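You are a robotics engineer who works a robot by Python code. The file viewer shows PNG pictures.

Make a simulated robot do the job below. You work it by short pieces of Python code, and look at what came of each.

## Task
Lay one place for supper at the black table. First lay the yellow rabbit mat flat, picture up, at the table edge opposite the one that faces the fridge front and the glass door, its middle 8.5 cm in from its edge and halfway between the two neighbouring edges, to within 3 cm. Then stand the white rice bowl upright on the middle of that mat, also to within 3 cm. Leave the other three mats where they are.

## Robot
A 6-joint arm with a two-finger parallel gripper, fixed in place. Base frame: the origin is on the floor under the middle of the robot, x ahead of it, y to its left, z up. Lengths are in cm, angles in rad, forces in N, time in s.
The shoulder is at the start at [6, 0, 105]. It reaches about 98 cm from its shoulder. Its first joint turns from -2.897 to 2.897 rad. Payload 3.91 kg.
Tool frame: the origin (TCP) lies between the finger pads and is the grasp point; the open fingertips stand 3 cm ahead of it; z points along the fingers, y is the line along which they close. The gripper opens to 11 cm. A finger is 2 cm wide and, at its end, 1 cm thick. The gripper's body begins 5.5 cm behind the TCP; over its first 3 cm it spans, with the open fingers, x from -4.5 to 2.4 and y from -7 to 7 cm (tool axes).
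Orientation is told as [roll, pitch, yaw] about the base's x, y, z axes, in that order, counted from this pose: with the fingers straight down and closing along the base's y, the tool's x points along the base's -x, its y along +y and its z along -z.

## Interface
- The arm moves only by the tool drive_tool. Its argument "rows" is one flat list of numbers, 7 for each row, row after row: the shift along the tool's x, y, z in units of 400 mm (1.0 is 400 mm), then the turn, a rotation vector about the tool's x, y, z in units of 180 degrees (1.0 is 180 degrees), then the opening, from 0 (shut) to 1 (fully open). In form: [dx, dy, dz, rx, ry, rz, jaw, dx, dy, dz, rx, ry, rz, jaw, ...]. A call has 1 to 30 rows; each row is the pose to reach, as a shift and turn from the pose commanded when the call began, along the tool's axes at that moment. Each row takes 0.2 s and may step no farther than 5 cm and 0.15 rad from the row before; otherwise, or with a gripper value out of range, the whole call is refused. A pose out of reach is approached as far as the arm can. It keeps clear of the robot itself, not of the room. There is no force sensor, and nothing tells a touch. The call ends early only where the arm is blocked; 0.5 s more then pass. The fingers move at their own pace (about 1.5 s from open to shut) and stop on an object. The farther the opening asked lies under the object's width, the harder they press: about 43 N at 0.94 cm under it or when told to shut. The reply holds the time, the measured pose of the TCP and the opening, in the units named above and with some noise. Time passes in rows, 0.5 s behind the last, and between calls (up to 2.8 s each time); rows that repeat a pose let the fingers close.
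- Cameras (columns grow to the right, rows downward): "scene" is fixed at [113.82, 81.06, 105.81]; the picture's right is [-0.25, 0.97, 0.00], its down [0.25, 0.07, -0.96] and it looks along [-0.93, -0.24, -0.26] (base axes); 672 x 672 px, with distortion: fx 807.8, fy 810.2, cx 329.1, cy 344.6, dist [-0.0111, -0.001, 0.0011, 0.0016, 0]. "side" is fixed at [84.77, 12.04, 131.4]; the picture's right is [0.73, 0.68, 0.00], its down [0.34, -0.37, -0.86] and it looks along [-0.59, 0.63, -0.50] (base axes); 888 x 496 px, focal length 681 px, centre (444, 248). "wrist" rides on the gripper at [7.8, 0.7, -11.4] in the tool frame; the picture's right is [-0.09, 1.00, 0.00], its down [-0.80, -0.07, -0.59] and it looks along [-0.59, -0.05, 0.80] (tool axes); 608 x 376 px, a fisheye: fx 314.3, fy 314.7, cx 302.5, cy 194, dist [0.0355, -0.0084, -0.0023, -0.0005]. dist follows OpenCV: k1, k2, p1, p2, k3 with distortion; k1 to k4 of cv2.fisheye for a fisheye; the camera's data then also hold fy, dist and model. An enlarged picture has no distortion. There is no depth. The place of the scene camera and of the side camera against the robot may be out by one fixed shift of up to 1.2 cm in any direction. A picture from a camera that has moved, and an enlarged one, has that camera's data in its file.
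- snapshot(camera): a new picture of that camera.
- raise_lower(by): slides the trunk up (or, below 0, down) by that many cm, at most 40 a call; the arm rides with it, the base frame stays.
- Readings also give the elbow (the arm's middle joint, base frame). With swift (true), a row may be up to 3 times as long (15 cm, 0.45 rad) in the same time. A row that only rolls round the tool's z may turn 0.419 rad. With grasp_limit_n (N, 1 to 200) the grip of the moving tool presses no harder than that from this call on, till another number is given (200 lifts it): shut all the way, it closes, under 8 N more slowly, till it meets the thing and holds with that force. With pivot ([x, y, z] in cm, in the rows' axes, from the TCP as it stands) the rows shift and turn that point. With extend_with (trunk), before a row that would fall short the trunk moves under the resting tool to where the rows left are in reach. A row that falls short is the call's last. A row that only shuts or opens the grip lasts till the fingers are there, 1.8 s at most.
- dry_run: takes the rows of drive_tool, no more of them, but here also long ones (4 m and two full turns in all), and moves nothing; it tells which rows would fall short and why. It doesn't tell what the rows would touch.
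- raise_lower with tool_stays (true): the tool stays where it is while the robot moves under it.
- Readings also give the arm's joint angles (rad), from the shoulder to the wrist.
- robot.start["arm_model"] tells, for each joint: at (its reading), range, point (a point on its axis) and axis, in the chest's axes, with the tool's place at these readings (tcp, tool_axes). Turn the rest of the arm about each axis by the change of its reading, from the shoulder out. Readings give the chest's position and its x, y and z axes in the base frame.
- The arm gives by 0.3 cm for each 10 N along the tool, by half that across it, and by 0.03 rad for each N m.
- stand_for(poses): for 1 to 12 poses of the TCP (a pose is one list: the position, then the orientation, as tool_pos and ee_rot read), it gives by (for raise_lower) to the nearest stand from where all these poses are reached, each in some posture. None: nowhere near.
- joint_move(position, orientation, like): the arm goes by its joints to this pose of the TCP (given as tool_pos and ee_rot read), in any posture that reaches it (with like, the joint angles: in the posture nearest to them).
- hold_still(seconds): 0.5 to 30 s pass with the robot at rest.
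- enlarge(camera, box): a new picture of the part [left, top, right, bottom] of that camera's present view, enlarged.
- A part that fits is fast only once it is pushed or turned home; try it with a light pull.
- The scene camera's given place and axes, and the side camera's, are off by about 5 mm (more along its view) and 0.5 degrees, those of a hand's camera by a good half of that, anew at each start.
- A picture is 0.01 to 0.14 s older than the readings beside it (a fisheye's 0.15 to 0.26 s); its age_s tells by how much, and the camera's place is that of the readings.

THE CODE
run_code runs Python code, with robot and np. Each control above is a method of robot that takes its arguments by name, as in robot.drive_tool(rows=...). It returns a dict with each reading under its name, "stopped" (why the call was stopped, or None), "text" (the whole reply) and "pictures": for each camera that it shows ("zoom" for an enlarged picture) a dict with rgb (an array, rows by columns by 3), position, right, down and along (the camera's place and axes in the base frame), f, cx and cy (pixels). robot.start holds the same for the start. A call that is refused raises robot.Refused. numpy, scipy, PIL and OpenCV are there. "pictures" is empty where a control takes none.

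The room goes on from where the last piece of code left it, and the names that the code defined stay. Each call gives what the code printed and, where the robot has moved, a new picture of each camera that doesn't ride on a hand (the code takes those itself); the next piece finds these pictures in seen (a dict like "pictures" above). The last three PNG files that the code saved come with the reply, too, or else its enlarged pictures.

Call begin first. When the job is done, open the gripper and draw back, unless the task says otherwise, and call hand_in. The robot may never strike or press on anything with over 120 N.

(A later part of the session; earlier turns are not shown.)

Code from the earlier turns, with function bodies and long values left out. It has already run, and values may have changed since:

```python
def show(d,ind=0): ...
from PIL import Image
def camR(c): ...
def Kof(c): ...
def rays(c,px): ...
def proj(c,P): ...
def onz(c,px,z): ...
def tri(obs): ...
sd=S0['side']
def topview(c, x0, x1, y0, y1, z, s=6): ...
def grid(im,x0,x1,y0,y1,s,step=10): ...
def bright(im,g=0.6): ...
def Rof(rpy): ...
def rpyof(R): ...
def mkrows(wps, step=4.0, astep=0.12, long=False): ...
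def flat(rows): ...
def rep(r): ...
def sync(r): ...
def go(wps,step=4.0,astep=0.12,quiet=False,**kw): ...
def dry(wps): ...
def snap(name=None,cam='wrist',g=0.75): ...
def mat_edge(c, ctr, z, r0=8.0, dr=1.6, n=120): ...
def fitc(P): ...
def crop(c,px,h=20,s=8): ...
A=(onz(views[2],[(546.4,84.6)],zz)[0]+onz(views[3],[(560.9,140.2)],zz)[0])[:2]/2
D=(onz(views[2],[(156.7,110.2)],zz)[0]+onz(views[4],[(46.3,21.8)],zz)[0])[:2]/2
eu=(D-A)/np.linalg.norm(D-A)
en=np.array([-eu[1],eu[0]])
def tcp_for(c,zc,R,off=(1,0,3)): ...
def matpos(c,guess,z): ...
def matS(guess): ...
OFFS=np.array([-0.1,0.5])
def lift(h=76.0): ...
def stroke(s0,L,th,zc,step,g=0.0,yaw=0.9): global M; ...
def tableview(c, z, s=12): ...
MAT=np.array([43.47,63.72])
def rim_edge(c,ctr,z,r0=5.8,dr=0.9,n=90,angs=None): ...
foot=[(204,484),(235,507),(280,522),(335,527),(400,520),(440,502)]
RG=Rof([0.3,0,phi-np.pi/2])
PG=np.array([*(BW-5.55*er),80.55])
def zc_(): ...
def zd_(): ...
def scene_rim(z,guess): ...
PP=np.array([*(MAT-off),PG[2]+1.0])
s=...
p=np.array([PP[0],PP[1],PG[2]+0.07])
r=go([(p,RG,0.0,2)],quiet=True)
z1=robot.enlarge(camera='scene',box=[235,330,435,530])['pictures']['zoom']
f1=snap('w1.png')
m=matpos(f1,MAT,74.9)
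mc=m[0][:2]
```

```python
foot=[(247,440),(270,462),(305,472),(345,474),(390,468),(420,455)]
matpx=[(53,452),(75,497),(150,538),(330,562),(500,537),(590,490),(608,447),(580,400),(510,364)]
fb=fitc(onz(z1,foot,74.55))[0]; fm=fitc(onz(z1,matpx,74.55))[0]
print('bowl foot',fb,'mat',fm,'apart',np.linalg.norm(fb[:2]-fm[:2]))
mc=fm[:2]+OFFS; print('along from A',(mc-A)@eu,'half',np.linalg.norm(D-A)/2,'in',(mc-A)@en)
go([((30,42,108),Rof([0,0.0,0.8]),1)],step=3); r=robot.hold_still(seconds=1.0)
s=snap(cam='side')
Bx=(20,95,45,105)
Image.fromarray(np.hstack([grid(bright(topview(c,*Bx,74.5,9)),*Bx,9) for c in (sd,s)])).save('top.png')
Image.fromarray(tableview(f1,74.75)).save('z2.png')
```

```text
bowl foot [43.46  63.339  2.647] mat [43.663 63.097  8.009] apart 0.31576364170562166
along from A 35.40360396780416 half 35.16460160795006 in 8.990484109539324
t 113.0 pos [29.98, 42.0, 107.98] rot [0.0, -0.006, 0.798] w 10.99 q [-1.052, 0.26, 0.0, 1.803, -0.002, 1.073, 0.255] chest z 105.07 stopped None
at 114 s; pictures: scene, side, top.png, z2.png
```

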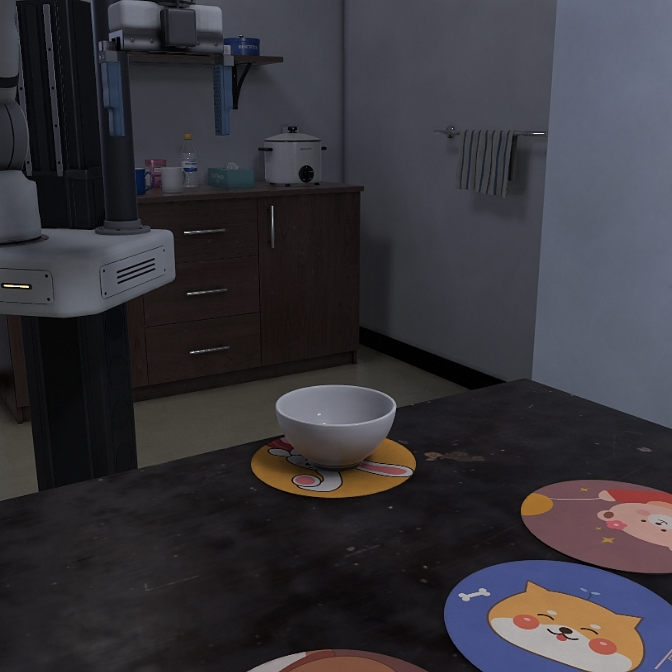

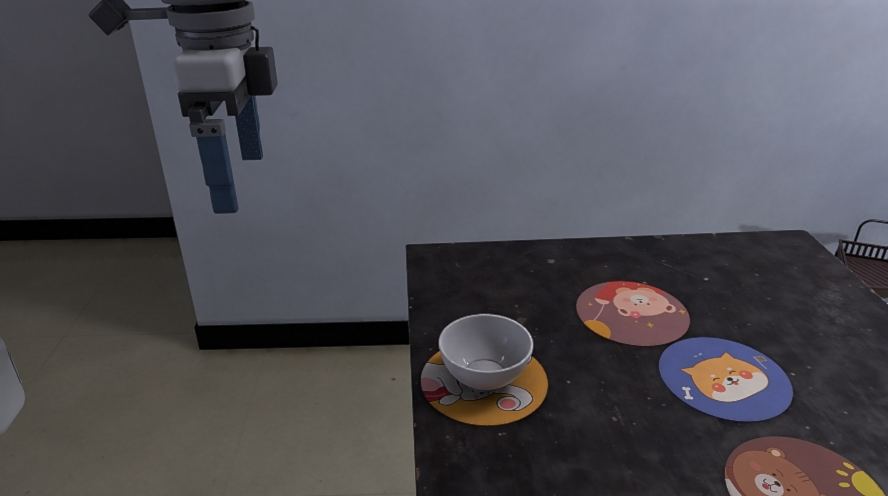

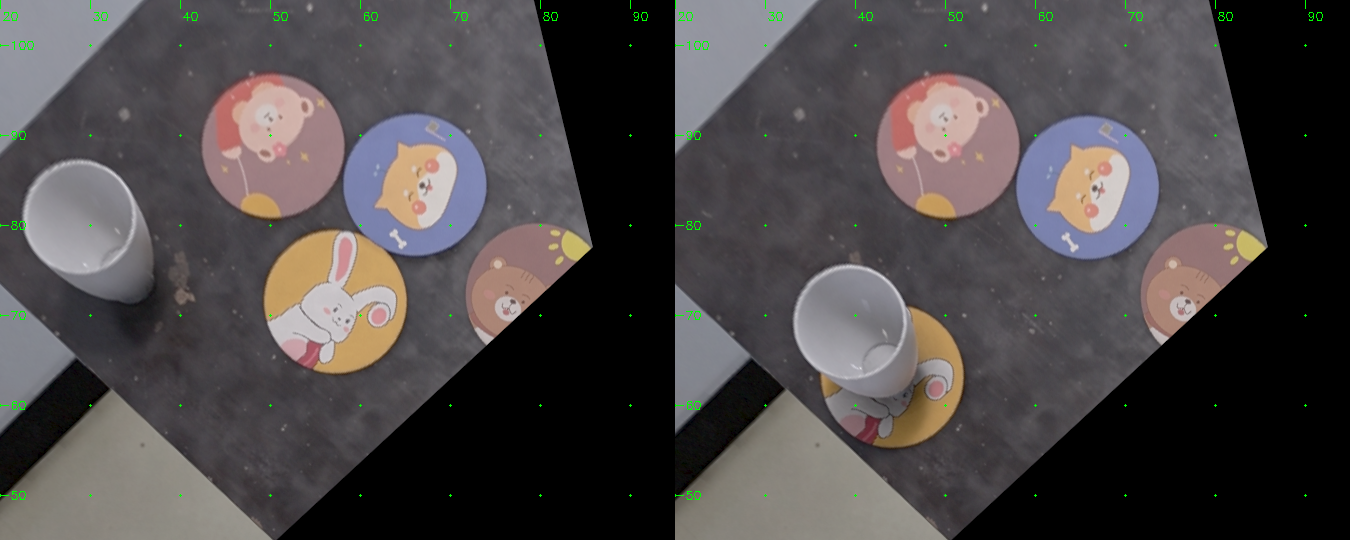

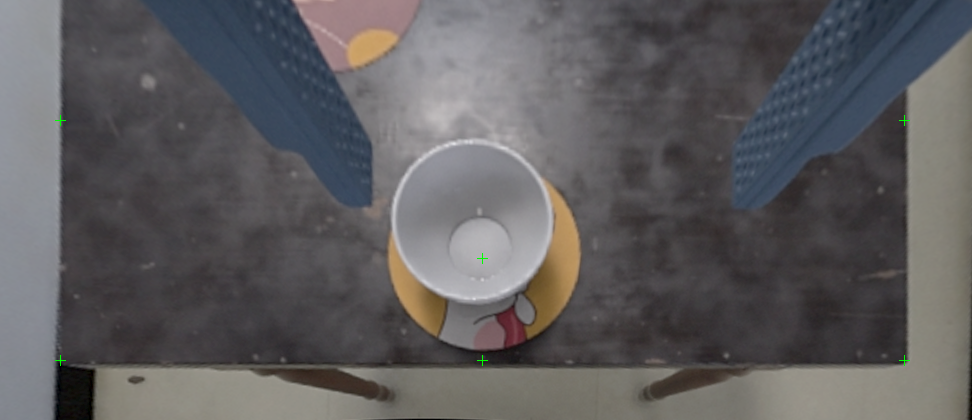

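Request:
hand_in()

```text
Handed in.
```

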